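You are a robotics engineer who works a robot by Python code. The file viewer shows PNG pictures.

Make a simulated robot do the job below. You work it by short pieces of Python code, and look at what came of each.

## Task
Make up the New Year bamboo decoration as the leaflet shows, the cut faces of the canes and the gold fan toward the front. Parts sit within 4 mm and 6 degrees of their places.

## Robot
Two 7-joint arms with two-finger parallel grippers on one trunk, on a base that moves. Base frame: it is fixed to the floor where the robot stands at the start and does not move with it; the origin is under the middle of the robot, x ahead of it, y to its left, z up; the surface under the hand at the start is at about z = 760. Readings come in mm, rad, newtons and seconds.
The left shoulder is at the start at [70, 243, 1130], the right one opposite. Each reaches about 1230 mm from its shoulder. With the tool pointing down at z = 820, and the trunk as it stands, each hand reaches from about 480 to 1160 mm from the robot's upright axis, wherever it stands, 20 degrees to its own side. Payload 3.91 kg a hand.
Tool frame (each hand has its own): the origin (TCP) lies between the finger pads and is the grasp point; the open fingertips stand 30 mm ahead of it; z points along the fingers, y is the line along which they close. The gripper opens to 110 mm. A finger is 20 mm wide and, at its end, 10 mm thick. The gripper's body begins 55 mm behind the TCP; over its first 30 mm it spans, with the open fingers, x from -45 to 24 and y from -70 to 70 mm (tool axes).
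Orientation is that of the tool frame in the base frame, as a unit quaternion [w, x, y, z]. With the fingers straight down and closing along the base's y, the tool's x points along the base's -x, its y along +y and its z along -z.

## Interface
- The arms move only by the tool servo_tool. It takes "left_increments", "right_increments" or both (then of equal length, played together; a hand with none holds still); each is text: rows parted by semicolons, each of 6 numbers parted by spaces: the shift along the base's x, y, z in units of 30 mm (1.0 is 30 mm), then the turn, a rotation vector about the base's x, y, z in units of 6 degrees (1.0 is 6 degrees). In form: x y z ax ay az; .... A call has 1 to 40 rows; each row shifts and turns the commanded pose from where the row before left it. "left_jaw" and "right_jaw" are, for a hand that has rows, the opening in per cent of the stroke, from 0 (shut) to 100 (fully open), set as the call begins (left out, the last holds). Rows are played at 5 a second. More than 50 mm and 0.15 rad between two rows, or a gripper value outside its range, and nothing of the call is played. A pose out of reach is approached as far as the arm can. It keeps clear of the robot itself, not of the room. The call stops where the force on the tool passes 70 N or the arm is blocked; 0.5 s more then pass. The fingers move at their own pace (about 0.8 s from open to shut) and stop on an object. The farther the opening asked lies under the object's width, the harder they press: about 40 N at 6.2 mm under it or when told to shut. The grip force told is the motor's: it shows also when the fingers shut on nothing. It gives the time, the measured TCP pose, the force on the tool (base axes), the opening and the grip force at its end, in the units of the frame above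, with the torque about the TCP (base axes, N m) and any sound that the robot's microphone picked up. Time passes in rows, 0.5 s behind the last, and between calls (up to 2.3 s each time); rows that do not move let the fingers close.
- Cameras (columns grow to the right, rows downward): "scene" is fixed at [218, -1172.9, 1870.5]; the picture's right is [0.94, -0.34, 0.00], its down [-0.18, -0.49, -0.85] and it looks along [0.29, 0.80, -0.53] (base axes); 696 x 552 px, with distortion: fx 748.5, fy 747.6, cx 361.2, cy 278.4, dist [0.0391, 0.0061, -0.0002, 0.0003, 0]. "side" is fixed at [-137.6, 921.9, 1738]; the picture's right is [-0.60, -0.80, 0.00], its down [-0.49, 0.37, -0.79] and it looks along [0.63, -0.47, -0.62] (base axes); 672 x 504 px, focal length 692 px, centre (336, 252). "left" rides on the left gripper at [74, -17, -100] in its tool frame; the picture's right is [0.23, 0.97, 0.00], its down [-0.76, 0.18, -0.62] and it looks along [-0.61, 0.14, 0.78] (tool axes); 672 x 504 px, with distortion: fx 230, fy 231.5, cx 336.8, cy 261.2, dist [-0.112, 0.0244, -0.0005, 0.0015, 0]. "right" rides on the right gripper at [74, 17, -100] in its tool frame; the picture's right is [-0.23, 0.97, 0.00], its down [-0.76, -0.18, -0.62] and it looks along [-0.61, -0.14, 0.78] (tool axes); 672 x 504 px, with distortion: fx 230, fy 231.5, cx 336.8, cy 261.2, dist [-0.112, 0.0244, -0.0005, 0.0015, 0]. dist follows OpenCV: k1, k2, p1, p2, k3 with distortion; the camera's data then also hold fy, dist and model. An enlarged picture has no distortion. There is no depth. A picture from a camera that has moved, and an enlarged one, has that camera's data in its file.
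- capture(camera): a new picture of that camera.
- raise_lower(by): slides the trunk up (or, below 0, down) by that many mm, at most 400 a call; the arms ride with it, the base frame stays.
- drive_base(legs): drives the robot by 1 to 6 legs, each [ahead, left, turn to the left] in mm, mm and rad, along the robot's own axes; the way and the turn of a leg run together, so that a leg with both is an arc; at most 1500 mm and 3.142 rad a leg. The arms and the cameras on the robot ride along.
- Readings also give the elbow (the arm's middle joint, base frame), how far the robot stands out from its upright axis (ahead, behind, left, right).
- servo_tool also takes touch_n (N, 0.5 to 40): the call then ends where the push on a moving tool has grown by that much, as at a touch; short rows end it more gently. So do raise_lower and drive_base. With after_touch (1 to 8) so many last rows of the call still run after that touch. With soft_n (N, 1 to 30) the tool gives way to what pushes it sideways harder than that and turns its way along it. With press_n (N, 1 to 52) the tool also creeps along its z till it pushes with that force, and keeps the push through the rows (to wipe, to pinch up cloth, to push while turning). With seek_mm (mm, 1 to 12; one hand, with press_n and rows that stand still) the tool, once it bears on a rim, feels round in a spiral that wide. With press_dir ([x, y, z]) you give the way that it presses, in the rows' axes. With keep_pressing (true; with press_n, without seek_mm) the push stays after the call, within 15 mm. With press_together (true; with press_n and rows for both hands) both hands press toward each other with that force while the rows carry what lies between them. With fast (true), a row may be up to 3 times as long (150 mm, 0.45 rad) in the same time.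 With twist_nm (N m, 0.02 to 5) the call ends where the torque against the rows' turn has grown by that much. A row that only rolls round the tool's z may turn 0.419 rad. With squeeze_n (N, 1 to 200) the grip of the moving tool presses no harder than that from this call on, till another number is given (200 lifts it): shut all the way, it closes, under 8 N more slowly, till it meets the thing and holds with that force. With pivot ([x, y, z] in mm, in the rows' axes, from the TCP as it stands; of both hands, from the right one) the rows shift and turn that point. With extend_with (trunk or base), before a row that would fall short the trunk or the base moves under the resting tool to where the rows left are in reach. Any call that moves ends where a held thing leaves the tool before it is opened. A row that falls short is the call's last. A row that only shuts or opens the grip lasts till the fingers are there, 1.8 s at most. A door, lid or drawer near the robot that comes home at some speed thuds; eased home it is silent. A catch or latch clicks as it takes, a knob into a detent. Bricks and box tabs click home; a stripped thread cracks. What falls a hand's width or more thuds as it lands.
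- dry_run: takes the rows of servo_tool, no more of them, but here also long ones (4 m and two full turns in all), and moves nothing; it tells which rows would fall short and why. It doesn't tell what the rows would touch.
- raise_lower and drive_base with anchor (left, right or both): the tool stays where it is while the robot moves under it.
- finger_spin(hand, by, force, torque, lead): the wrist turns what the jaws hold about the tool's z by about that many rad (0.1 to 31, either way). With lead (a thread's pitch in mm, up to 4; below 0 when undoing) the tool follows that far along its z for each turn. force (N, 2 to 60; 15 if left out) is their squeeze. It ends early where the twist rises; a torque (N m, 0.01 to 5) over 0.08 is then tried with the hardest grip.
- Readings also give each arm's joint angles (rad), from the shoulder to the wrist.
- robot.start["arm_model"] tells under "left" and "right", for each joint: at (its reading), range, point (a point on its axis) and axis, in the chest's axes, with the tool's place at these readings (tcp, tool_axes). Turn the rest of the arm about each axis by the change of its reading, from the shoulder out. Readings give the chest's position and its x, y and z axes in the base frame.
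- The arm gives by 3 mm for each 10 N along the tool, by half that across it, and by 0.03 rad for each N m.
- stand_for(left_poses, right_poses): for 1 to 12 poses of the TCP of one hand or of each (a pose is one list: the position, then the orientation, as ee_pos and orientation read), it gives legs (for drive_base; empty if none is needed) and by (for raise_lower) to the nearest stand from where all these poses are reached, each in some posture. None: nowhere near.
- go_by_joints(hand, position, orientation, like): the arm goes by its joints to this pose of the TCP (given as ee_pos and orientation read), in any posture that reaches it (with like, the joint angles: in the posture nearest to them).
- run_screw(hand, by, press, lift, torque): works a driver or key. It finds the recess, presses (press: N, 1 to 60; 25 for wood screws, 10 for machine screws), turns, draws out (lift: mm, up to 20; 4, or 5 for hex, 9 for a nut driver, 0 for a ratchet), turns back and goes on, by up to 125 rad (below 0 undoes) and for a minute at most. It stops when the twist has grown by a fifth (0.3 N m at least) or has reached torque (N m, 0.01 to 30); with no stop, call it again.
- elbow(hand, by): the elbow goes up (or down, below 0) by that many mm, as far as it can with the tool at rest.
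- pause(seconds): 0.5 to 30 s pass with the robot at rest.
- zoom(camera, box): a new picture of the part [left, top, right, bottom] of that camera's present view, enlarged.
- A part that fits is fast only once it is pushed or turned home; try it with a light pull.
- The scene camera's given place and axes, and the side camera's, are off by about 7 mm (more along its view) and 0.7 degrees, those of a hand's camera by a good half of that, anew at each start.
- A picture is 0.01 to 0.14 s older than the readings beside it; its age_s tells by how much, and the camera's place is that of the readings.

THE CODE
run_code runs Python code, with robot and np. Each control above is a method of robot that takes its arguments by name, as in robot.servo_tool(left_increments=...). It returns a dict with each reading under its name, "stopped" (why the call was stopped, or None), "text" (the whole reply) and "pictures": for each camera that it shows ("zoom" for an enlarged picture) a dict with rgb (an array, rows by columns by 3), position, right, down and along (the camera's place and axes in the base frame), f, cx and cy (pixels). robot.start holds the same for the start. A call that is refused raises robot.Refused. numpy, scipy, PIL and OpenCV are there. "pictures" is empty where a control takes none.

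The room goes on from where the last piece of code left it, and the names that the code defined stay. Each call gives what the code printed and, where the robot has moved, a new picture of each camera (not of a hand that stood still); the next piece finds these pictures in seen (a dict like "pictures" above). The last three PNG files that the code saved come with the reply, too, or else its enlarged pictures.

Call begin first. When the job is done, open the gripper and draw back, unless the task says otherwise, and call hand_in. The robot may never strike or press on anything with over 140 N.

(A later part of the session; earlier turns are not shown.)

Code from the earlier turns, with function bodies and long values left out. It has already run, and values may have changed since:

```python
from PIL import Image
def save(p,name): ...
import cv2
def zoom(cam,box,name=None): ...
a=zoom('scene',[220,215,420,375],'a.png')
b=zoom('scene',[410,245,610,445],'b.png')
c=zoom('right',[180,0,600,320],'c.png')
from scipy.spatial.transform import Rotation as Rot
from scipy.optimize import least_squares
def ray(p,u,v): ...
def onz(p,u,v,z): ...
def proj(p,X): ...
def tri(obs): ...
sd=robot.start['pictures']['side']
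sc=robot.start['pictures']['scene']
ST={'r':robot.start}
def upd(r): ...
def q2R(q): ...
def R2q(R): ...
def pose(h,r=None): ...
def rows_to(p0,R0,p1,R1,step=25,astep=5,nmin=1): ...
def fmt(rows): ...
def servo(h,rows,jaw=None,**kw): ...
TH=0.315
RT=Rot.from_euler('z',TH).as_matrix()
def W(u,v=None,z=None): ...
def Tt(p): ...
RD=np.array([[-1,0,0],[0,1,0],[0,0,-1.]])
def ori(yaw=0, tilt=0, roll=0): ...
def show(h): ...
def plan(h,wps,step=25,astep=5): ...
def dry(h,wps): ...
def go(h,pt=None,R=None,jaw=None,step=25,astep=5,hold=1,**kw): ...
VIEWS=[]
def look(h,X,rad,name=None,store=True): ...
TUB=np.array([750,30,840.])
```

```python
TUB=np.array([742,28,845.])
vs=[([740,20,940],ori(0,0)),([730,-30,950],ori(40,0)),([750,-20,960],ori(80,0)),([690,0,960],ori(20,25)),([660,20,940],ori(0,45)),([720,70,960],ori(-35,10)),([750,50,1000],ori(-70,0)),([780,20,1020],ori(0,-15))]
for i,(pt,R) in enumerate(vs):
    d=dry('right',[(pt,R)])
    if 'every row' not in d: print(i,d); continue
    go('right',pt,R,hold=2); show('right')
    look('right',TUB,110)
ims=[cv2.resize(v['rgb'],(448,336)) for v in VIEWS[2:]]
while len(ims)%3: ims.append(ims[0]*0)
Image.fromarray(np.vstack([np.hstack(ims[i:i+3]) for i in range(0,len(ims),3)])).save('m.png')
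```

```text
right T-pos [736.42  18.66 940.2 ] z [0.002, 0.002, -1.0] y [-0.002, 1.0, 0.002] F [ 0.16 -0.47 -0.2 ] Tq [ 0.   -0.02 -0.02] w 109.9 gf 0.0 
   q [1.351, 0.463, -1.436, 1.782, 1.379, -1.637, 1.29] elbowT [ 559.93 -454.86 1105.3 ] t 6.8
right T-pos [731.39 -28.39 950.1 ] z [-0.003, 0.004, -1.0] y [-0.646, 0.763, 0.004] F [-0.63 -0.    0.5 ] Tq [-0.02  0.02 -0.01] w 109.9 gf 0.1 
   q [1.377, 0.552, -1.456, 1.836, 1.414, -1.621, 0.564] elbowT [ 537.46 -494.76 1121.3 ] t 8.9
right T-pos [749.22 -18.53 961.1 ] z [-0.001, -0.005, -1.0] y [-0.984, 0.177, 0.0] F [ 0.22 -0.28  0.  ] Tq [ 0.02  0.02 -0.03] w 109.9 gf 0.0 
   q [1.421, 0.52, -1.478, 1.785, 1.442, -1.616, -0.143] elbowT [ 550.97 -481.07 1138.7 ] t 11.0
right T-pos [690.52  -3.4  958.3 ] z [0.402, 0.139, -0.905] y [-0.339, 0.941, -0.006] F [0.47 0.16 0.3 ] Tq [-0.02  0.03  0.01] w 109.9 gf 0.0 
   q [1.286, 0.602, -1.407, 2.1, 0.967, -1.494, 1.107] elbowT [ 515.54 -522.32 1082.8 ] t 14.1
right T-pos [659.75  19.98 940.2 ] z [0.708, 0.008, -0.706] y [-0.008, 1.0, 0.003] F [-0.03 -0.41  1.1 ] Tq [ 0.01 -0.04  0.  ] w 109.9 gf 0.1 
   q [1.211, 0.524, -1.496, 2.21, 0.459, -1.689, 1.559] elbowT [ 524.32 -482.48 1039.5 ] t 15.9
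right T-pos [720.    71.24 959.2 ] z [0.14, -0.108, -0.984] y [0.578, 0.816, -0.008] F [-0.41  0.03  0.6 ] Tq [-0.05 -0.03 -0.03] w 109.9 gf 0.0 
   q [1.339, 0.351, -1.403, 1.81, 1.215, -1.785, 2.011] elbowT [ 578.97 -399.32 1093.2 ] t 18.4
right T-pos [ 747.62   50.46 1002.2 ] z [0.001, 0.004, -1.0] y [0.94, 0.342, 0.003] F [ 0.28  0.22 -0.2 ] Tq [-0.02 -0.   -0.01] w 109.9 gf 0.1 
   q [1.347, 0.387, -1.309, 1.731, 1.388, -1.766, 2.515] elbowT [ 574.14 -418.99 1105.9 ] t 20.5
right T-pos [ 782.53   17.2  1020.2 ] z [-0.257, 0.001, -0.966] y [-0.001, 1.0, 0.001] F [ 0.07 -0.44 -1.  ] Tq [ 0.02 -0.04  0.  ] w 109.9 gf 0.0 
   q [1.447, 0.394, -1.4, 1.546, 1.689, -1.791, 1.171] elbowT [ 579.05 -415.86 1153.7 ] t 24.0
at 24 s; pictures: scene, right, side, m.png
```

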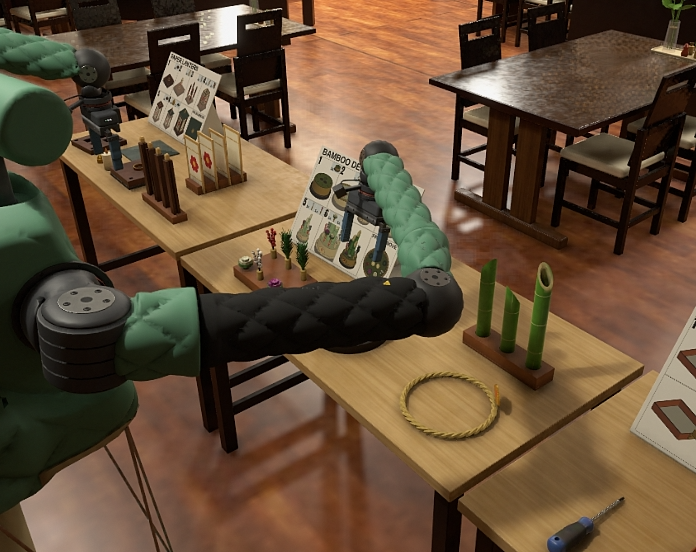

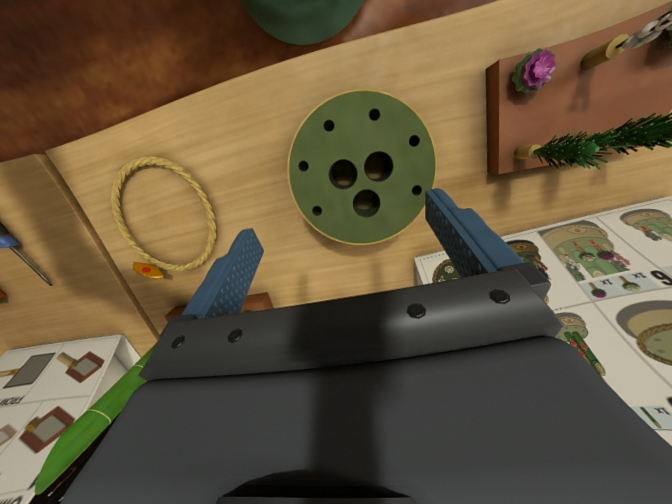

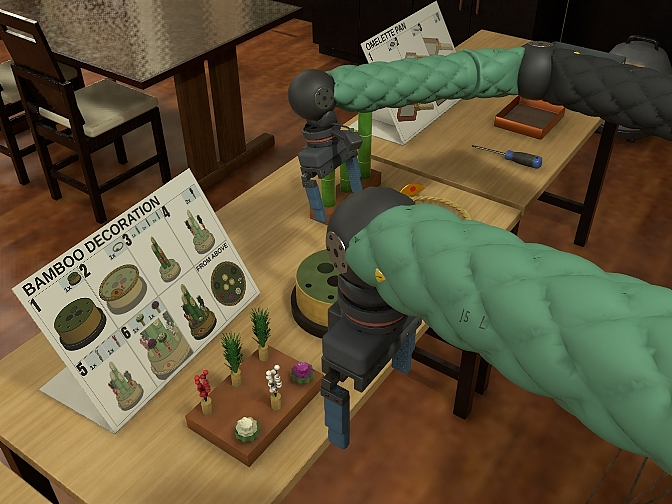

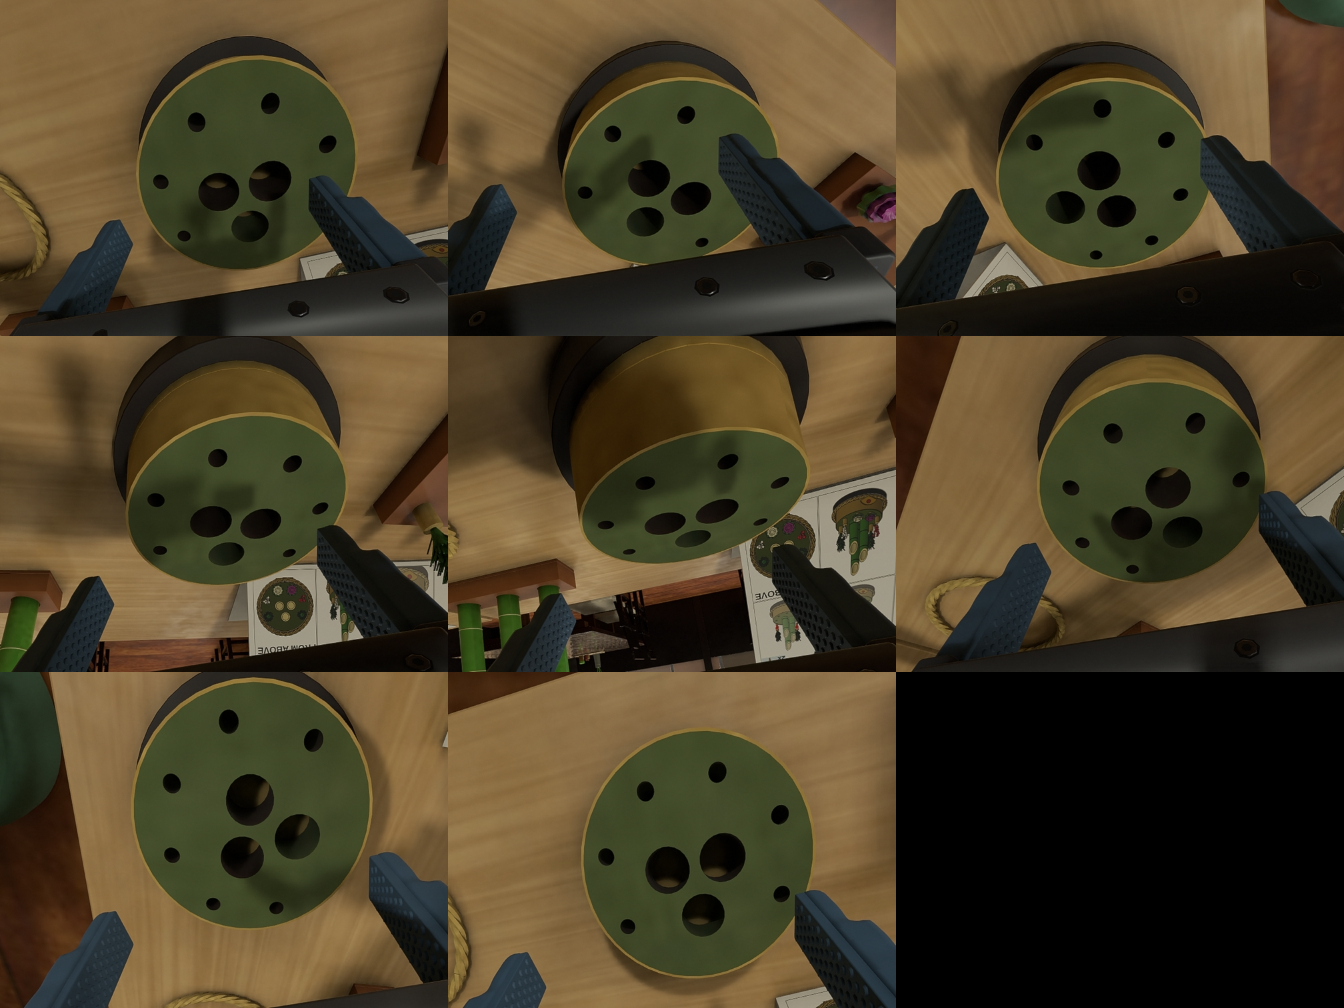

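```python
names=['pineR','white','cabW','cabP','red','pineL']
p0=[(273,381),(220,258),(276,138),(399,103),(514,178),(530,318)]
p1=[(244,378),(205,261),(275,136),(410,97),(515,180),(501,320)]
HX={}
for n,u,v in zip(names,p0,p1):
    X,e=tri([(VIEWS[0],*u),(VIEWS[1],*v)]); HX[n]=X; print(n,Tt(X),e)
def blob(p,X,rad,search=7):
    c=proj(p,X)[0]; sc_=p['f']/((X-p['position'])@p['along'])
    g=p['rgb'][:,:,1].astype(np.float32)
    R_=int((rad+search)*sc_*1.3)+3
    x0,y0=int(c[0])-R_,int(c[1])-R_
    if x0<0 or y0<0 or x0+2*R_>=g.shape[1] or y0+2*R_>=g.shape[0]: return None
    sub=g[y0:y0+2*R_,x0:x0+2*R_]
    rgb=p['rgb'][y0:y0+2*R_,x0:x0+2*R_].astype(int)
    gm=(rgb[...,1]>rgb[...,0]+3)&(rgb[...,1]>rgb[...,2]+10)
    if gm.mean()<0.3: return None
    up=4; big=cv2.resize(sub,None,fx=up,fy=up,interpolation=cv2.INTER_CUBIC)
    th=np.percentile(sub[gm],25)*0.68
    m=(big<th).astype(np.uint8)
    cs,_=cv2.findContours(m,cv2.RETR_EXTERNAL,cv2.CHAIN_APPROX_NONE)
    best=None
    for cc in cs:
        if len(cc)<30: continue
        pts=(cc[:,0,:]+0.5)/up-0.5+[x0,y0]
        P3=np.array([onz(p,u,v,X[2]) for u,v in pts[::3]])[:,:2]
        A=np.c_[2*P3,np.ones(len(P3))]; s=np.linalg.lstsq(A,(P3**2).sum(1),rcond=None)[0]
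        r=np.sqrt(s[2]+s[0]**2+s[1]**2); res=np.std(np.linalg.norm(P3-s[:2],axis=1))
        if abs(r-rad)<1.5 and res<0.35 and np.linalg.norm(s[:2]-X[:2])<search+4:
            best=(proj(p,[s[0],s[1],X[2]])[0],r,res)
    return best
OBS=[]
for i,p in enumerate(VIEWS):
    out=[]
    for n in names:
        b_=blob(p,HX[n],5.7)
        if b_: OBS.append((i,n,b_[0])); out.append('%s r%.2f %.2f'%(n,b_[1],b_[2]))
    print(i,out)
```

```text
pineR [787.45 -21.05 838.89] [0.33666536167316247, 0.336665361673251]
white [730.65 -24.3  837.75] [0.073739883024266, 0.07373988302418706]
cabW [693.92  16.8  838.74] [0.09800112258875386, 0.0980011225886969]
cabP [694.31  69.64 840.41] [0.10300835534554006, 0.10300835534573635]
red [730.82 109.78 841.12] [0.21469241781728787, 0.2146924178174957]
pineL [787.62 106.44 840.55] [0.31592502195991257, 0.31592502195999556]
0 ['pineR r6.35 0.04', 'white r6.37 0.04', 'cabW r6.37 0.04', 'cabP r6.35 0.03', 'red r6.34 0.04', 'pineL r6.33 0.04']
1 ['pineR r6.37 0.04', 'white r6.43 0.04', 'cabW r6.42 0.03', 'cabP r6.39 0.03', 'red r6.37 0.04', 'pineL r6.36 0.04']
2 ['pineR r6.29 0.06', 'white r6.46 0.05', 'cabW r6.46 0.04', 'cabP r6.42 0.04', 'red r6.40 0.04']
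3 ['pineR r6.31 0.06', 'white r6.40 0.04', 'cabW r6.37 0.04', 'pineL r6.26 0.07']
4 ['pineR r6.32 0.05', 'white r6.49 0.04', 'cabW r6.42 0.04', 'cabP r6.34 0.05', 'red r6.30 0.06', 'pineL r6.31 0.06']
5 ['pineR r6.18 0.07', 'white r6.40 0.05', 'cabW r6.38 0.04', 'cabP r6.32 0.04', 'red r6.27 0.06', 'pineL r6.22 0.07']
6 ['pineR r6.22 0.16', 'white r6.25 0.09', 'cabW r6.44 0.06', 'cabP r6.36 0.04', 'red r6.24 0.07', 'pineL r6.21 0.10']
7 ['pineR r6.20 0.06', 'white r6.37 0.07', 'cabW r6.38 0.04', 'cabP r6.36 0.04', 'red r6.36 0.04', 'pineL r6.34 0.05']
8 ['pineR r6.25 0.06', 'white r6.39 0.05', 'cabW r6.39 0.05', 'cabP r6.38 0.04', 'red r6.39 0.04', 'pineL r6.39 0.04']
9 ['pineR r6.39 0.04', 'white r6.41 0.04', 'cabW r6.42 0.04', 'cabP r6.39 0.04', 'red r6.37 0.04', 'pineL r6.36 0.05']
at 24 s; pictures: none, as the robot has not moved
```

```python
CAL={k:np.zeros(6) for k in ['right','left','scene','side']}
def corr(p,c=None,cam=None):
    c=CAL[cam or p['cam']] if c is None else c
    B=np.stack([p['right'],p['down'],p['along']],1).astype(float)
    U_,_,V_=np.linalg.svd(B); B=U_@V_
    B2=B@Rot.from_rotvec(np.radians(c[3:])).as_matrix()
    q=dict(p); q['position']=np.array(p['position'])+B@c[:3]
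    q['right'],q['down'],q['along']=B2.T
    return q
def resid(x,ret=False):
    c=x[:6]; z=x[6]; P={n:np.r_[x[7+2*i:9+2*i],z] for i,n in enumerate(names)}
    cv={i:corr(VIEWS[i],c) for i in set(o[0] for o in OBS)}
    r=[]
    for i,n,uv in OBS:
        p=cv[i]; d=(P[n]-p['position'])@p['along']
        r.append((proj(p,P[n])[0]-uv)*d/p['f'])
    r=np.array(r)
    if ret: return r
    return np.r_[r.ravel()/0.3,c[:3]/4,c[3:]/0.4]
x0_=np.r_[np.zeros(6),840,np.concatenate([HX[n][:2] for n in names])]
s=least_squares(resid,x0_)
print(s.x[:7]); r=resid(s.x,True); print('rms mm',r.std())
print('sd',np.sqrt(np.diag(np.linalg.inv(s.jac.T@s.jac)))[:9])
for i in range(len(VIEWS)): print(i,np.mean([r[k] for k,o in enumerate(OBS) if o[0]==i],0))
for i,n in enumerate(names): print(n,Tt(np.r_[s.x[7+2*i:9+2*i],s.x[6]]))
CAL['right']=s.x[:6].copy()
show('right'); upd(robot.pause(seconds=1)); show('right')
```

```text
[  2.29  -0.95   1.22  -0.67  -0.6    0.62 843.06]
rms mm 0.5568713273961375
sd [0.28 0.29 0.41 0.05 0.07 0.08 0.17 0.14 0.13]
0 [0.06 0.38]
1 [0.38 0.73]
2 [-0.26 -0.35]
3 [-0.59  0.69]
4 [ 0.02 -0.26]
5 [0.24 0.44]
6 [ 0.53 -0.96]
7 [0.12 0.5 ]
8 [-0.25  0.16]
9 [-0.48 -1.17]
pineR [789.62 -21.05 843.06]
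white [733.24 -22.91 843.06]
cabW [697.91  17.85 843.06]
cabP [699.06  69.97 843.06]
red [736.01 109.39 843.06]
pineL [792.06 105.35 843.06]
right T-pos [ 782.53   17.2  1020.2 ] z [-0.257, 0.001, -0.966] y [-0.001, 1.0, 0.001] F [ 0.07 -0.44 -1.  ] Tq [ 0.02 -0.04  0.  ] w 109.9 gf 0.0 
   q [1.447, 0.394, -1.4, 1.546, 1.689, -1.791, 1.171] elbowT [ 579.05 -415.86 1153.7 ] t 24.0
right T-pos [ 782.72   17.46 1020.  ] z [-0.259, 0.001, -0.966] y [0.001, 1.0, 0.001] F [-0.63  0.31 -0.7 ] Tq [ 0.    0.   -0.02] w 109.9 gf 0.0 
   q [1.447, 0.393, -1.401, 1.545, 1.689, -1.791, 1.171] elbowT [ 579.05 -415.86 1153.7 ] t 25.0
at 25 s; pictures: scene, side
```

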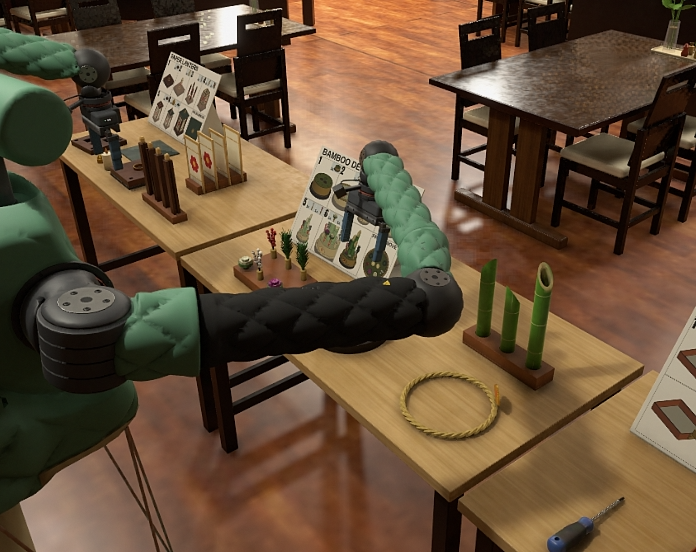

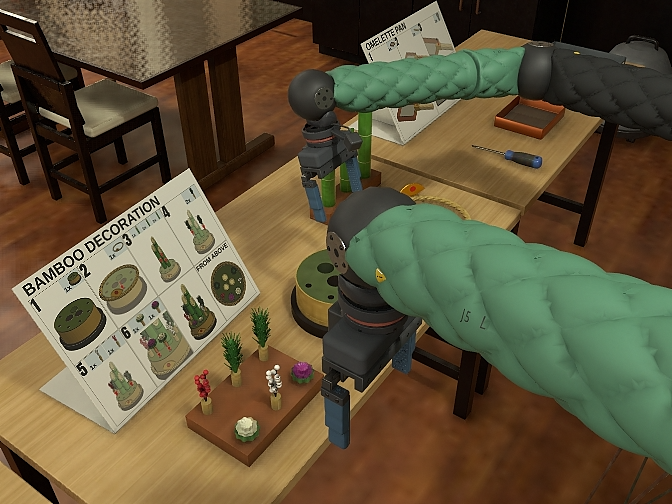

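```python
HT={n:Tt(np.r_[s.x[7+2*i:9+2*i],s.x[6]]) for i,n in enumerate(names)}
def circ(P):
    P=np.array(P)[:,:2]; A=np.c_[2*P,np.ones(len(P))]; s_=np.linalg.lstsq(A,(P**2).sum(1),rcond=None)[0]
    r=np.sqrt(s_[2]+s_[0]**2+s_[1]**2); return s_[:2],r,np.std(np.linalg.norm(P-s_[:2],axis=1))
print(circ(list(HT.values())))
def plane_img(p,c,e1,e2,hw,hh,ppm=4,grid=10,gain=1.5,label=None):
    # picture of the plane through c (T frame); right = e1, up = e2
    c=np.array(c,float);e1=np.array(e1,float);e2=np.array(e2,float)
    xs=(np.arange(int(2*hw*ppm))+0.5)/ppm-hw; ys=hh-(np.arange(int(2*hh*ppm))+0.5)/ppm
    X,Y=np.meshgrid(xs,ys); P=c+X[...,None]*e1+Y[...,None]*e2
    uv=proj(p,P.reshape(-1,3)@RT.T).reshape(X.shape+(2,)).astype(np.float32)
    im=cv2.remap(p['rgb'],uv[...,0],uv[...,1],cv2.INTER_CUBIC)
    im=np.clip(255*(im/255.)**0.7*gain/1.2,0,255).astype(np.uint8)
    if grid:
        ov=im.copy()
        for k in range(-int(hw//grid),int(hw//grid)+1):
            x=int((k*grid+hw)*ppm); cv2.line(ov,(x,0),(x,im.shape[0]),(255,0,0) if k==0 else (0,255,255),1)
        for k in range(-int(hh//grid),int(hh//grid)+1):
            y=int((hh-k*grid)*ppm); cv2.line(ov,(0,y),(im.shape[1],y),(255,0,0) if k==0 else (0,255,255),1)
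        im=cv2.addWeighted(im,0.7,ov,0.3,0)
    if label: cv2.putText(im,label,(4,16),0,0.5,(255,255,255),1)
    return im
def ortho(p,c,hw,hh=None,**k): return plane_img(p,c,[0,-1,0],[1,0,0],hw,hh or hw,**k)
def out(name,*ims,cols=None):
    ims=list(ims); cols=cols or len(ims)
    h=max(i.shape[0] for i in ims); w=max(i.shape[1] for i in ims)
    ims=[np.pad(i,((0,h-i.shape[0]),(0,w-i.shape[1]),(0,0))) for i in ims]
    while len(ims)%cols: ims.append(ims[0]*0)
    Image.fromarray(np.vstack([np.hstack(ims[i:i+cols]) for i in range(0,len(ims),cols)])).save(name)
out('o.png',ortho(corr(VIEWS[2]),[761,43,843],100,ppm=5))
print(Tt([800,-65,765]))
go('right',[760,-300,1000],ori(0,0)); upd(robot.pause(seconds=1)); show('right')
r1=look('right',[745,-310,770],130,'r1.png',store=False)
```

```text
(array([762.33,  42.67]), np.float64(70.02639450546737), np.float64(1.2253848758919144))
[ 740.5  -309.65  765.  ]
right T-pos [ 759.78 -298.27 1002.1 ] z [-0.001, 0.004, -1.0] y [-0.002, 1.0, 0.004] F [-0.19  0.06  0.  ] Tq [0.03 0.01 0.03] w 109.9 gf 0.1 
   q [1.431, 0.949, -1.412, 1.85, 1.504, -1.63, 0.885] elbowT [ 406.7  -663.97 1162.6 ] t 29.3
at 29 s; pictures: scene, right, side, o.png, r1.png
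```

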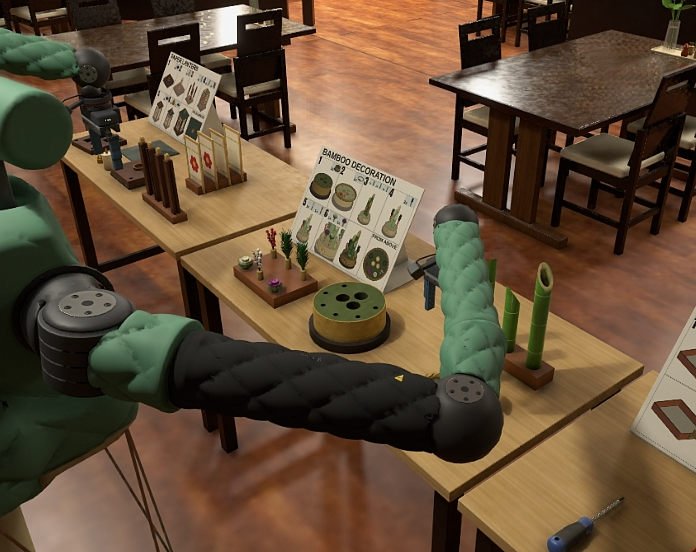

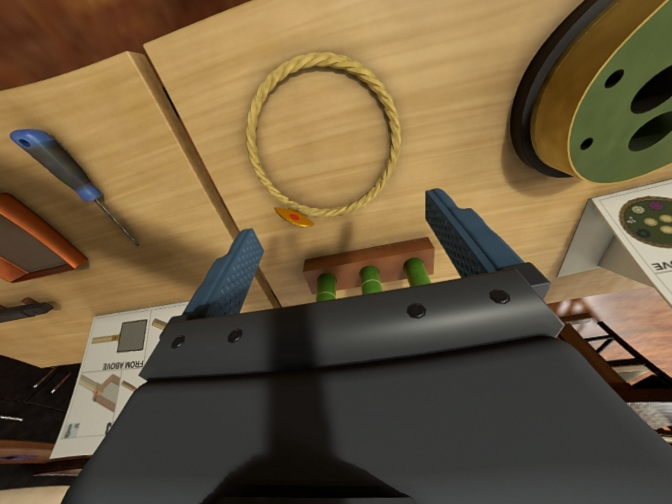

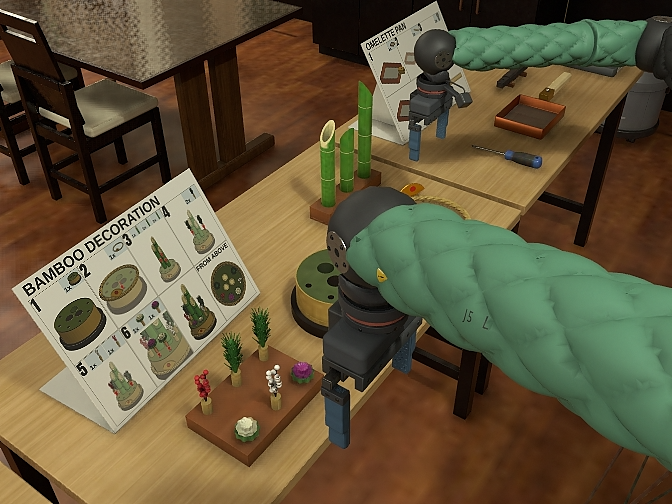

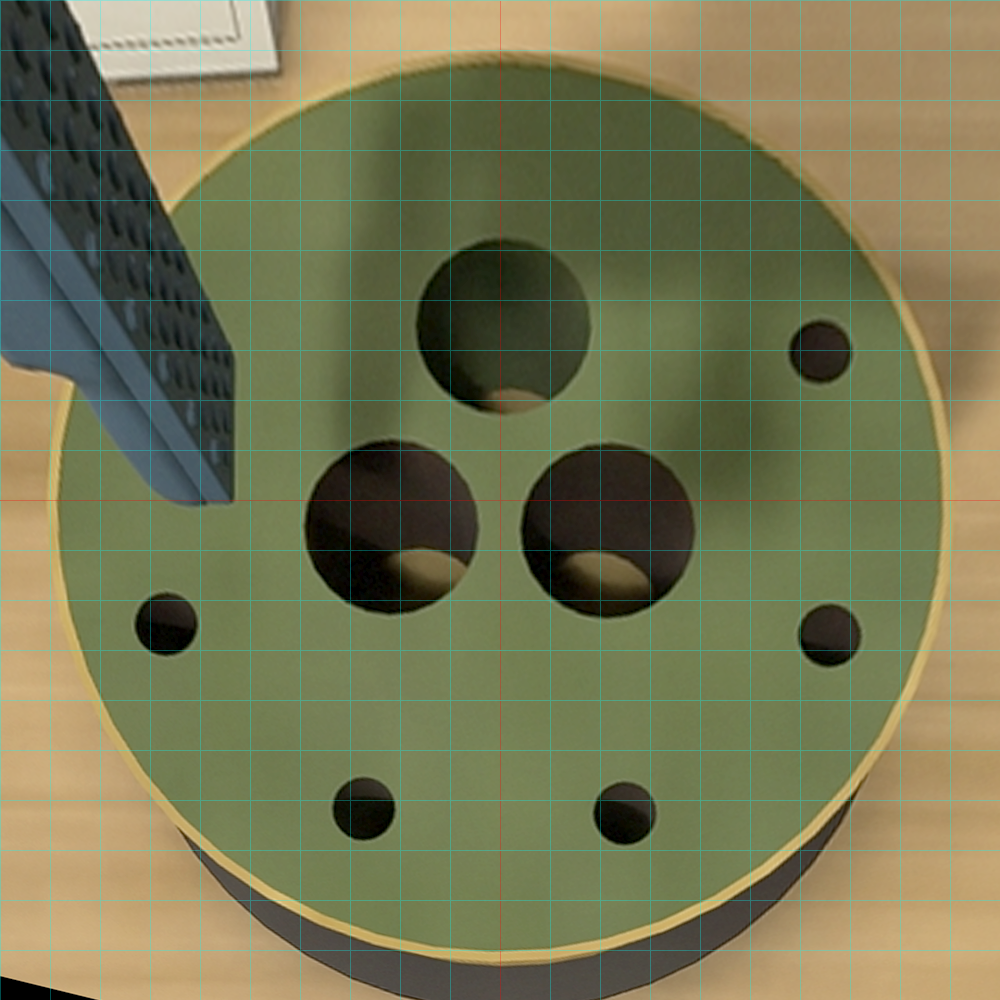

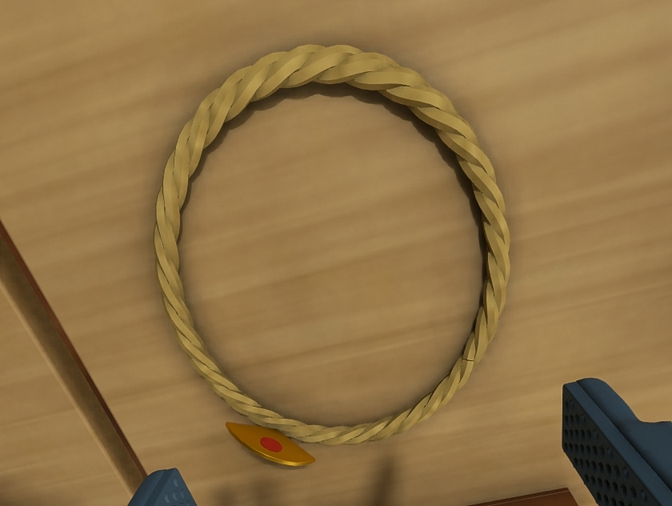

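```python
FAN=np.array([830,-370,785.])
go('right',[760,-330,880],ori(-30,10)); upd(robot.pause(seconds=1)); show('right')
r2=look('right',[745,-310,770],130,store=False); f2=look('right',FAN,50,store=False)
c2=look('right',[990,-280,880],170,store=False)
go('right',[800,-380,900],ori(40,-10)); upd(robot.pause(seconds=1)); show('right')
r3=look('right',[745,-310,770],130,store=False); f3=look('right',FAN,50,store=False)
out('o.png',r2['rgb'],f2['rgb'],r3['rgb'],f3['rgb'],cols=2)
out('o2.png',ortho(corr(r1),[745,-310,767],130,ppm=3),ortho(corr(r3),[745,-310,767],130,ppm=3))
```

```text
right T-pos [ 761.42 -331.62  877.4 ] z [0.148, -0.09, -0.985] y [0.499, 0.867, -0.004] F [1.01 0.2  0.2 ] Tq [ 0.01 -0.03 -0.01] w 109.9 gf 0.0 
   q [1.283, 0.988, -1.466, 1.874, 1.203, -1.461, 1.421] elbowT [ 382.52 -674.6  1117.9 ] t 32.1
right T-pos [ 796.  -379.8  901.2] z [-0.127, -0.11, -0.986] y [-0.644, 0.765, -0.003] F [ 0.76 -0.25  0.  ] Tq [ 0.05  0.02 -0.01] w 109.9 gf 0.0 
   q [1.374, 0.929, -1.515, 1.641, 1.443, -1.642, 0.012] elbowT [ 410.76 -656.04 1143.  ] t 37.1
at 37 s; pictures: scene, right, side, o.png, o2.png
```

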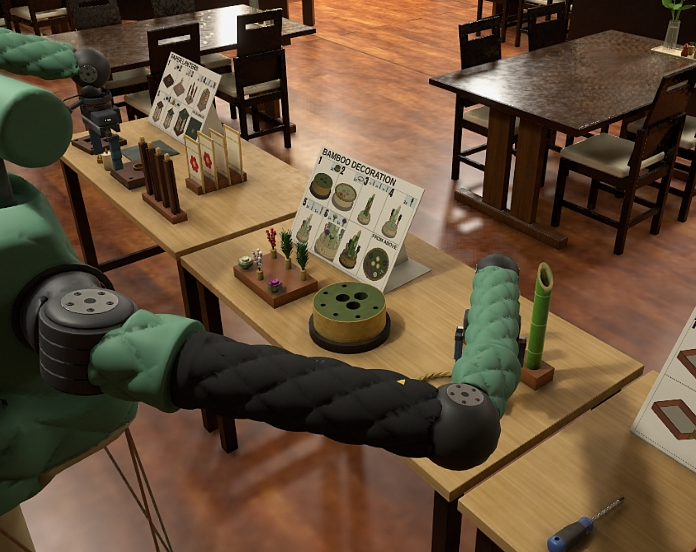

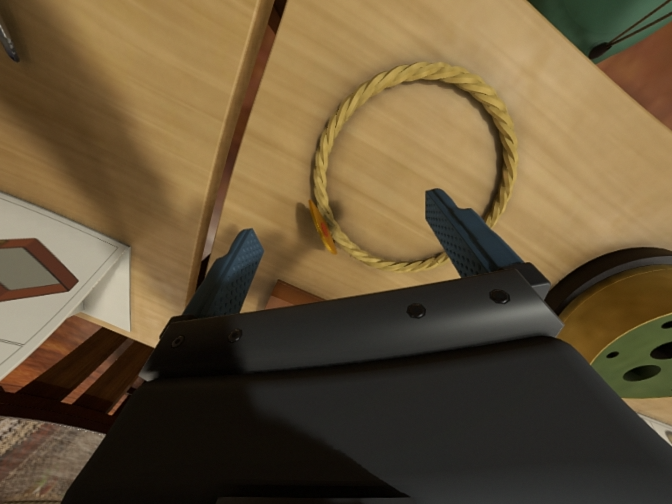

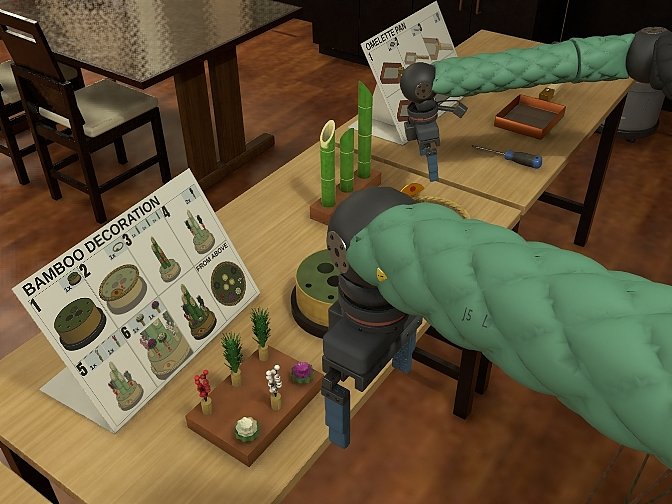

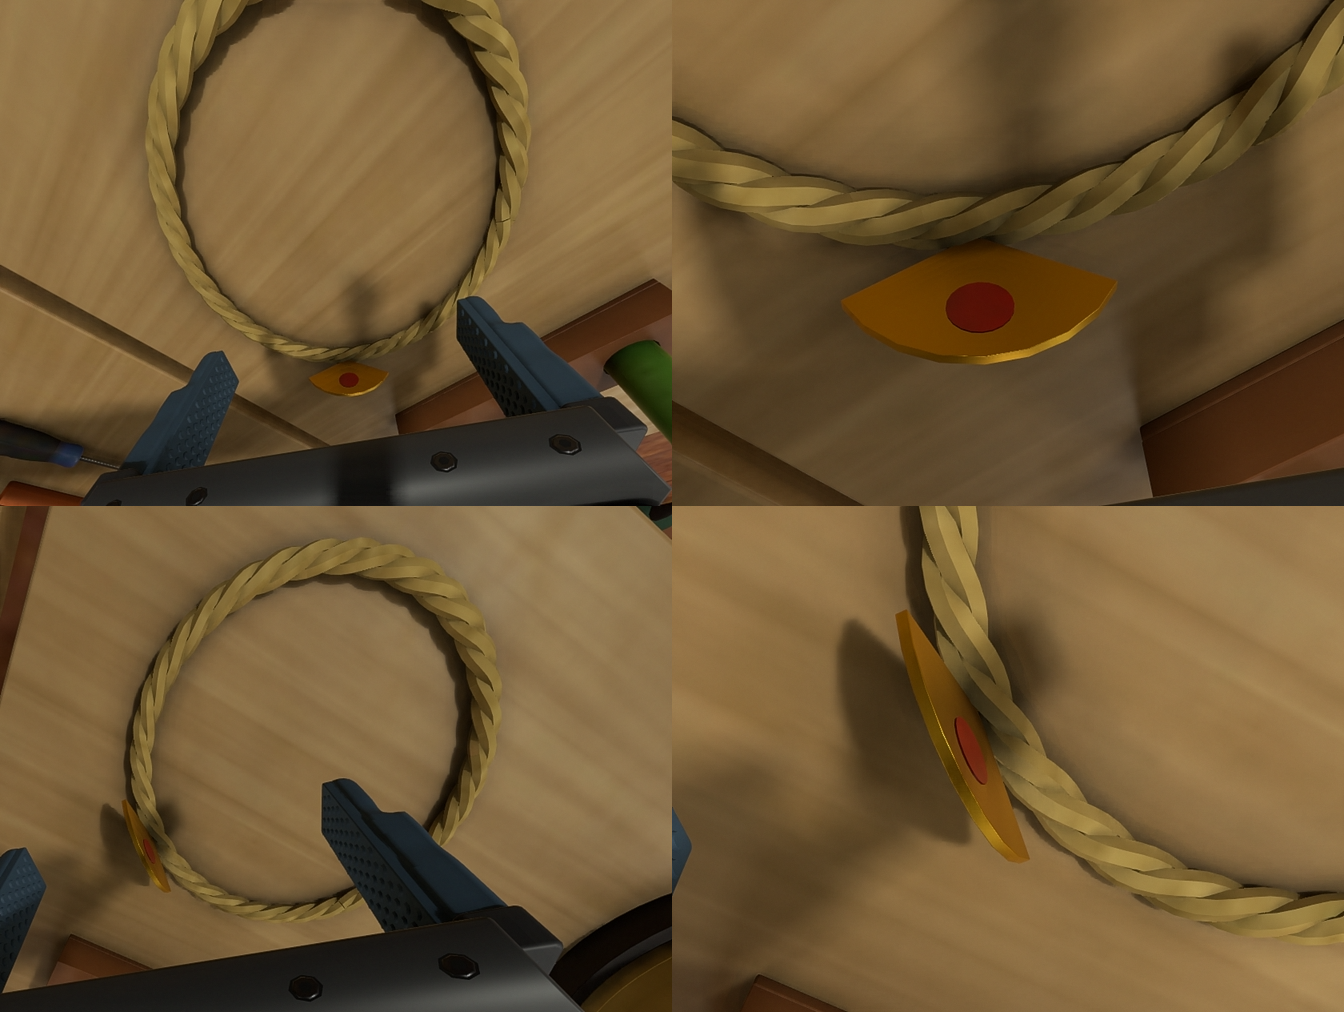

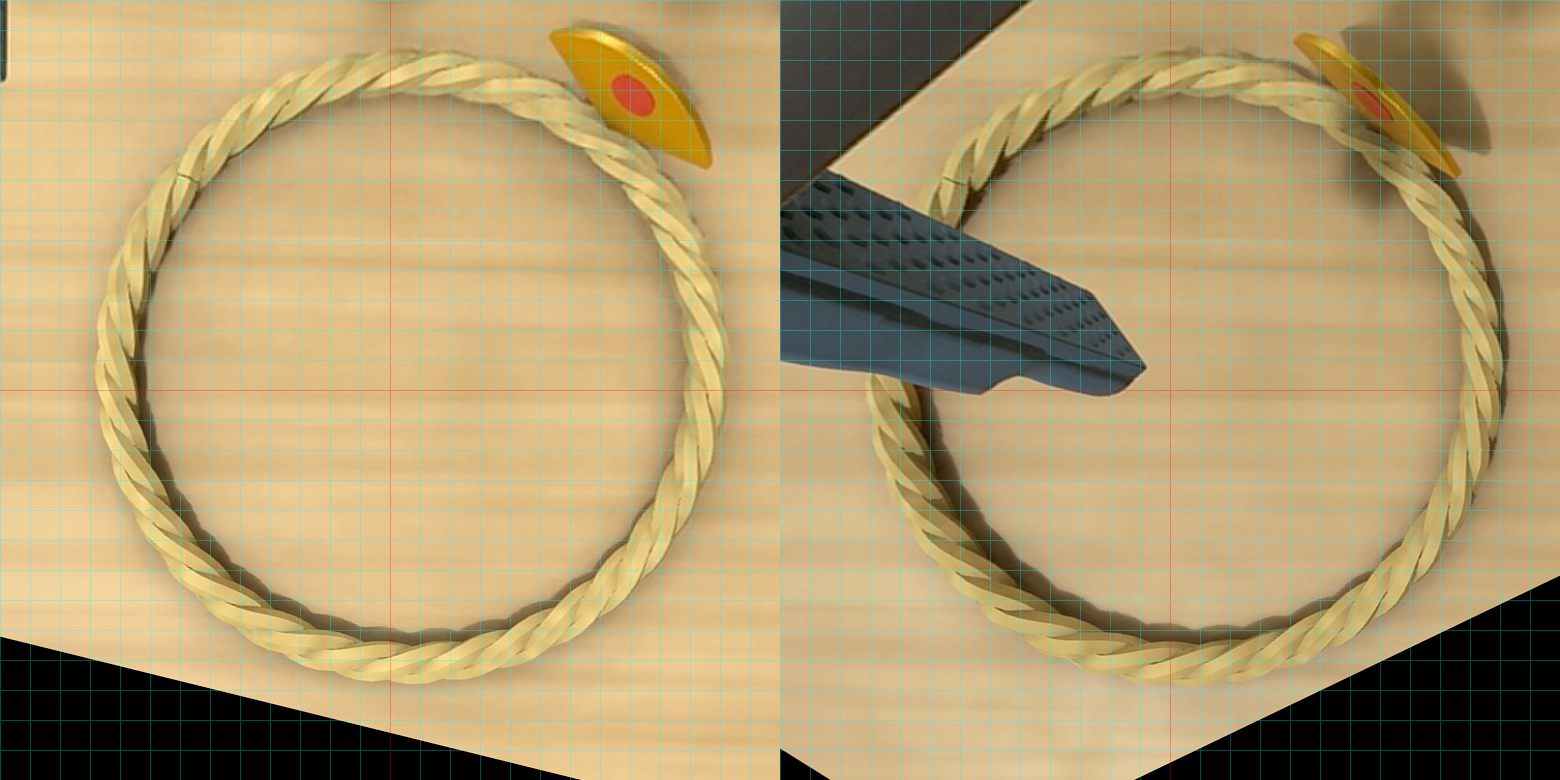

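```python
def triT(*obs):
    X,e=tri([(corr(p),u,v) for p,u,v in obs]); return Tt(X),np.round(e,1)
print('dot',triT((r1,270.5,444),(f2,980-672,307),(f3,970-672,751-506)))
print('cornerR',triT((r1,226,423),(f2,842-672,301),(f3,906-672,611-506)))
print('cornerL',triT((r1,315,461),(f2,1116-672,283),(f3,1029-672,858-506)))
print('seam',triT((r1,470,359),(r2,504,220),(r3,345,903-506)))
def dotc(p):
    im=p['rgb'].astype(int); m=(im[...,0]>2.6*im[...,1])&(im[...,0]>90); yy,xx=np.nonzero(m); return xx.mean(),yy.mean(),m.sum()
print(dotc(f2),dotc(f3),dotc(r1))
a2=zoom('scene',[295,270,405,360],'a2.png'); a2['cam']='scene'
s2=zoom('side',[290,70,440,230],'s2.png'); s2['cam']='side'
save(c2,'c2.png')
```

```text
dot (array([ 828.68, -379.99,  798.01]), array([1. , 1.5, 0.7]))
cornerR (array([ 809.1 , -404.69,  792.43]), array([1.2, 1.4, 1. ]))
cornerL (array([ 849.34, -355.99,  793.49]), array([1.3, 1.1, 1.4]))
seam (array([ 810.62, -243.27,  778.7 ]), array([0.7, 1.2, 1.8]))
(np.float64(326.84), np.float64(321.4), np.int64(25)) (np.float64(297.0374100719424), np.float64(238.27913669064748), np.int64(695)) (np.float64(270.6255707762557), np.float64(444.0821917808219), np.int64(219))
at 37 s; pictures: a2.png, s2.png, c2.png
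```

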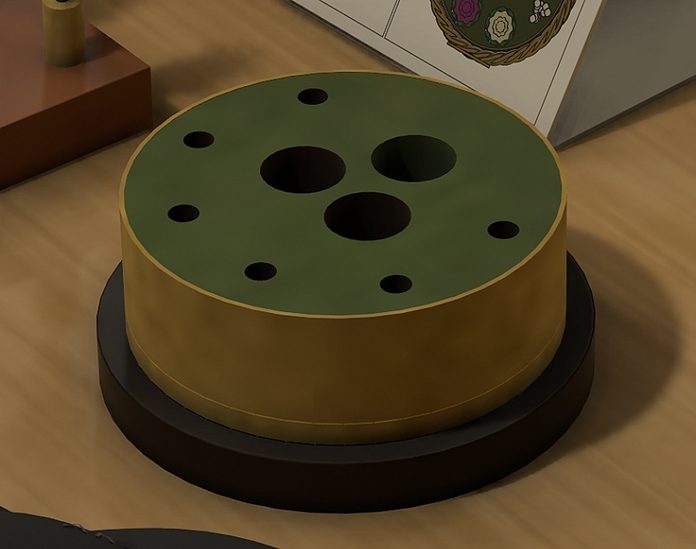

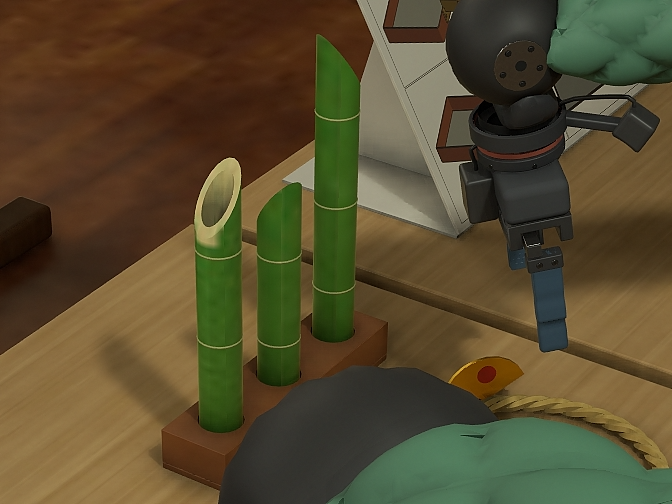

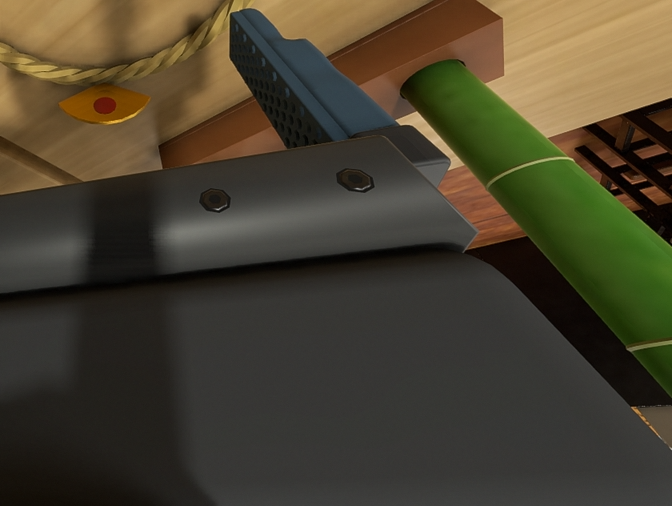

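```python
def toolpts(p,P):
    t,R=p['tcp']; return np.atleast_2d(P)@R.T+t
z_=zoom('right',[200,170,480,330]); z_['cam']='right'; z_['tcp']=pose('right')
im=np.ascontiguousarray(np.clip(z_['rgb']*1.6,0,255).astype(np.uint8)); im=cv2.resize(im,None,fx=2,fy=2,interpolation=cv2.INTER_CUBIC)
for pp,col in ((z_,(255,0,0)),(corr(z_),(0,255,0))):
    for u,v in proj(pp,toolpts(z_,[[x,y,zz] for x in(-10,10) for y in(-55,55) for zz in (30,0)])): cv2.circle(im,(int(u*2+.5),int(v*2+.5)),3,col,-1)
out('f.png',im)
go('right',[752,-316,830],ori(50.4,0),jaw=0); show('right')
servo('right',[[0,0,-0.1,0,0,0]]*20,touch_n=3); show('right')
print(ST['r']['text'][:300])
go('right',[752,-316,860],ori(50.4,0)); show('right')
```

```text
right T-pos [ 755.17 -313.38  828.2 ] z [-0.007, -0.006, -1.0] y [-0.768, 0.64, 0.001] F [0.41 0.29 0.6 ] Tq [-0.01 -0.03 -0.03] w 0.0 gf 31.5 
   q [1.267, 0.941, -1.527, 1.785, 1.347, -1.415, -0.024] elbowT [ 399.45 -657.82 1108.3 ] t 38.5
STOPPED: stopped in row 15 (right hand): the force on the tool changed by as much as was asked; the commanded pose now lies on the row's line, as far along as the tool got
right T-pos [ 753.09 -315.23  790.1 ] z [-0.007, -0.004, -1.0] y [-0.768, 0.64, 0.003] F [-1.24  0.72  2.  ] Tq [0.02 0.02 0.03] w 0.0 gf 30.7 
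   q [1.222, 0.932, -1.534, 1.759, 1.316, -1.374, -0.031] elbowT [ 400.54 -655.13 1095.1 ] t 42.0
time_s: 42.0
left_ee_pos: [221.6, 601.6, 1187.2]
left_orientation: [-0.001, -0.155, 0.988, -0.001]
left_force: [0.1, 0.8, 0.8]
left_torque: [0.01, 0.0, 0.01]
left_width: 109.9
left_gripper_force: 0.1
left_joint angles: [0.525, 2.246, -0.454, 2.405, 2.094, -1.265, 0.426]
left_elbow: [-268.7, 620.4, 1
right T-pos [ 752.66 -317.19  858.5 ] z [0.001, 0.002, -1.0] y [-0.768, 0.64, 0.001] F [ 0.16 -0.47  1.2 ] Tq [-0.01  0.01  0.03] w 0.0 gf 31.2 
   q [1.274, 0.96, -1.484, 1.812, 1.367, -1.454, -0.028] elbowT [ 389.9 -662.6 1115.7] t 42.9
at 43 s; pictures: scene, right, side, f.png
```

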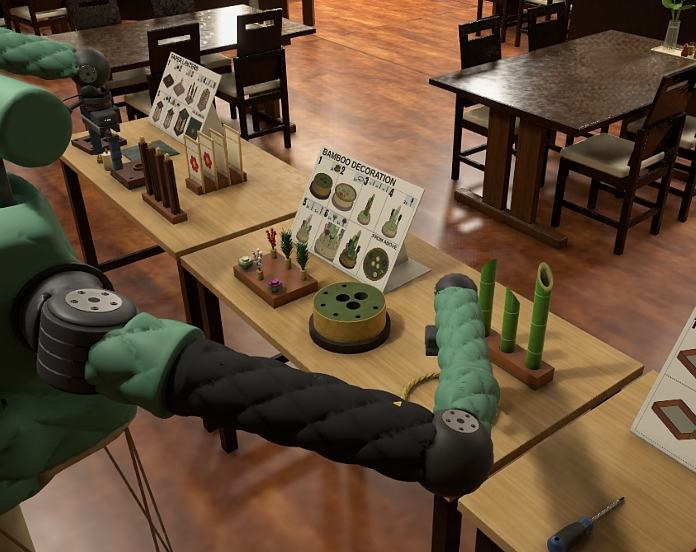

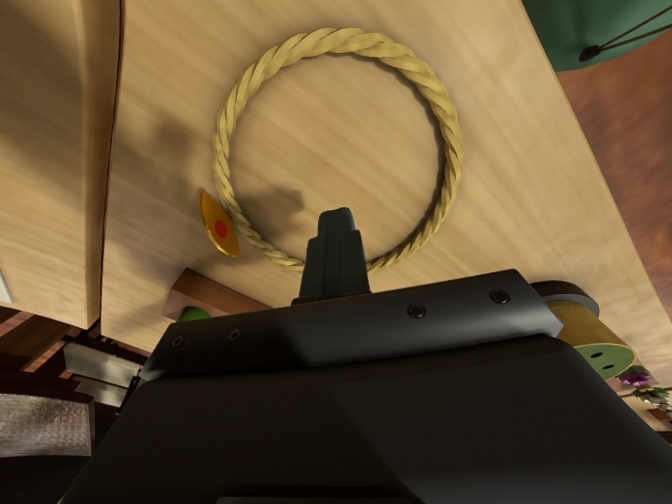

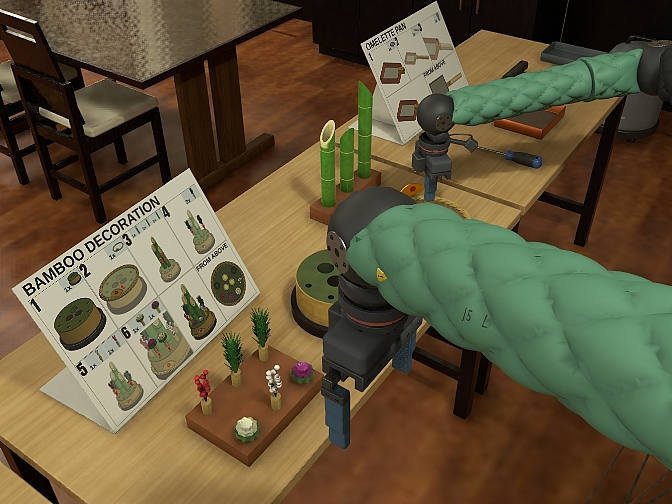

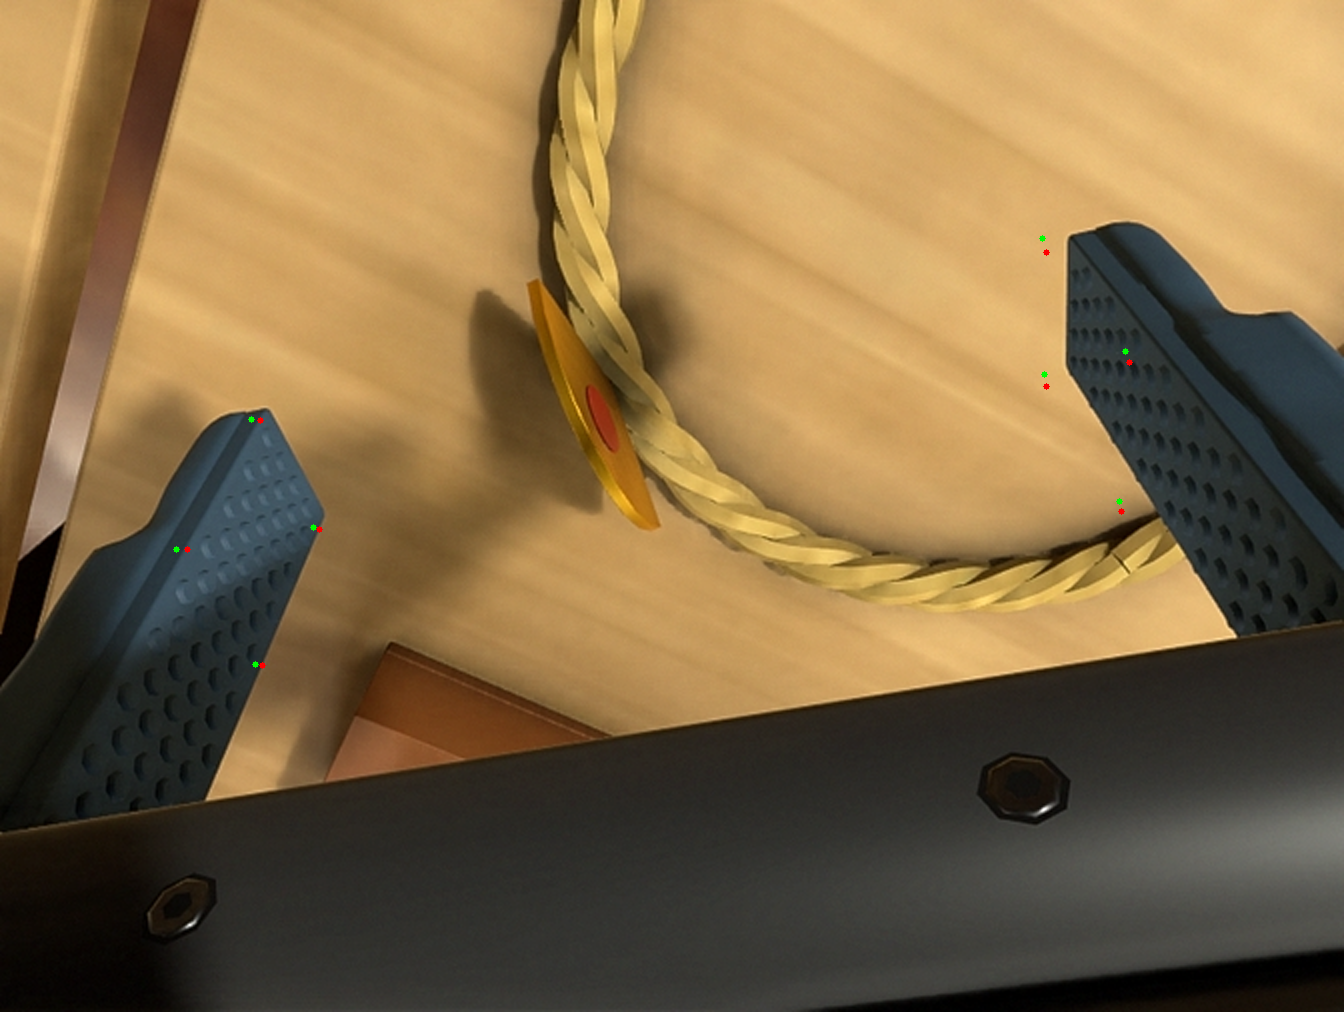

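```python
FZ=z_
def settle(t=1.5): upd(robot.pause(seconds=t))
go('right',[752,-316,960],ori(30,0),jaw=110)
TUB=np.array([759,43,843.])
vs=[([760,20,930],ori(0,0)),([770,30,920],ori(45,0)),([770,30,930],ori(90,0)),([760,50,930],ori(130,0)),([720,-30,930],ori(60,30)),([690,30,920],ori(0,35)),([740,70,930],ori(-45,15)),([760,40,930],ori(-90,0)),([790,30,960],ori(0,-20)),([740,20,1060],ori(0,0))]
n0=len(VIEWS)
for i,(pt,R) in enumerate(vs):
    d=dry('right',[(pt,R)])
    if 'every row' not in d: print(i,d); continue
    go('right',pt,R); settle(); 
    z=look('right',TUB,90); z['q']=ST['r']['right_joint angles']
    t,R_=z['tcp']; print(i,Tt(t),(z['position']-t)@R_,z['q'])
for i in range(n0,len(VIEWS)):
    p=VIEWS[i]; k=0
    for n in names:
        b_=blob(corr(p),W(HT[n]),6.3)
        if b_: OBS.append((i,n,b_[0])); k+=1
    print(i,k,end='; ')
```

```text
0 [759.51  22.08 931.3 ] [ 71.74  16.55 -99.46] [1.358, 0.443, -1.452, 1.717, 1.375, -1.618, 1.257]
1 [772.27  28.65 920.8 ] [  74.93   17.07 -100.97] [1.381, 0.426, -1.501, 1.674, 1.4, -1.574, 0.45]
2 [769.29  30.46 929.7 ] [  73.52   16.92 -101.33] [1.412, 0.428, -1.527, 1.686, 1.421, -1.555, -0.323]
3 [760.36  50.51 929.5 ] [  74.93   19.25 -100.61] [1.438, 0.401, -1.564, 1.686, 1.443, -1.536, -0.984]
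4 [719.52 -31.57 932.4 ] [  74.58   18.23 -100.01] [1.21, 0.723, -1.36, 2.012, 1.199, -1.143, 0.216]
5 [690.07  31.03 917.8 ] [  74.23   16.12 -101.19] [1.108, 0.48, -1.358, 2.086, 0.583, -1.695, 1.422]
6 [740.82  69.29 930.7 ] [ 74.99  16.55 -99.91] [1.319, 0.328, -1.45, 1.752, 1.121, -1.792, 2.15]
7 [758.06  40.22 929.  ] [ 72.79  17.51 -98.61] [1.196, 0.38, -1.253, 1.7, 1.237, -1.773, 2.798]
8 [791.47  28.81 959.1 ] [  74.44   16.12 -101.15] [1.388, 0.354, -1.429, 1.457, 1.7, -1.775, 1.119]
9 [ 741.21   20.15 1060.7 ] [  73.62   15.96 -100.33] [1.504, 0.459, -1.403, 1.775, 1.539, -1.709, 1.306]
10 5; 11 5; 12 5; 13 5; 14 6; 15 6; 16 6; 17 6; 18 5; 19 6;
at 88 s; pictures: scene, right, side, 136_zoom.png, 141_zoom.png, 146_zoom.png
```

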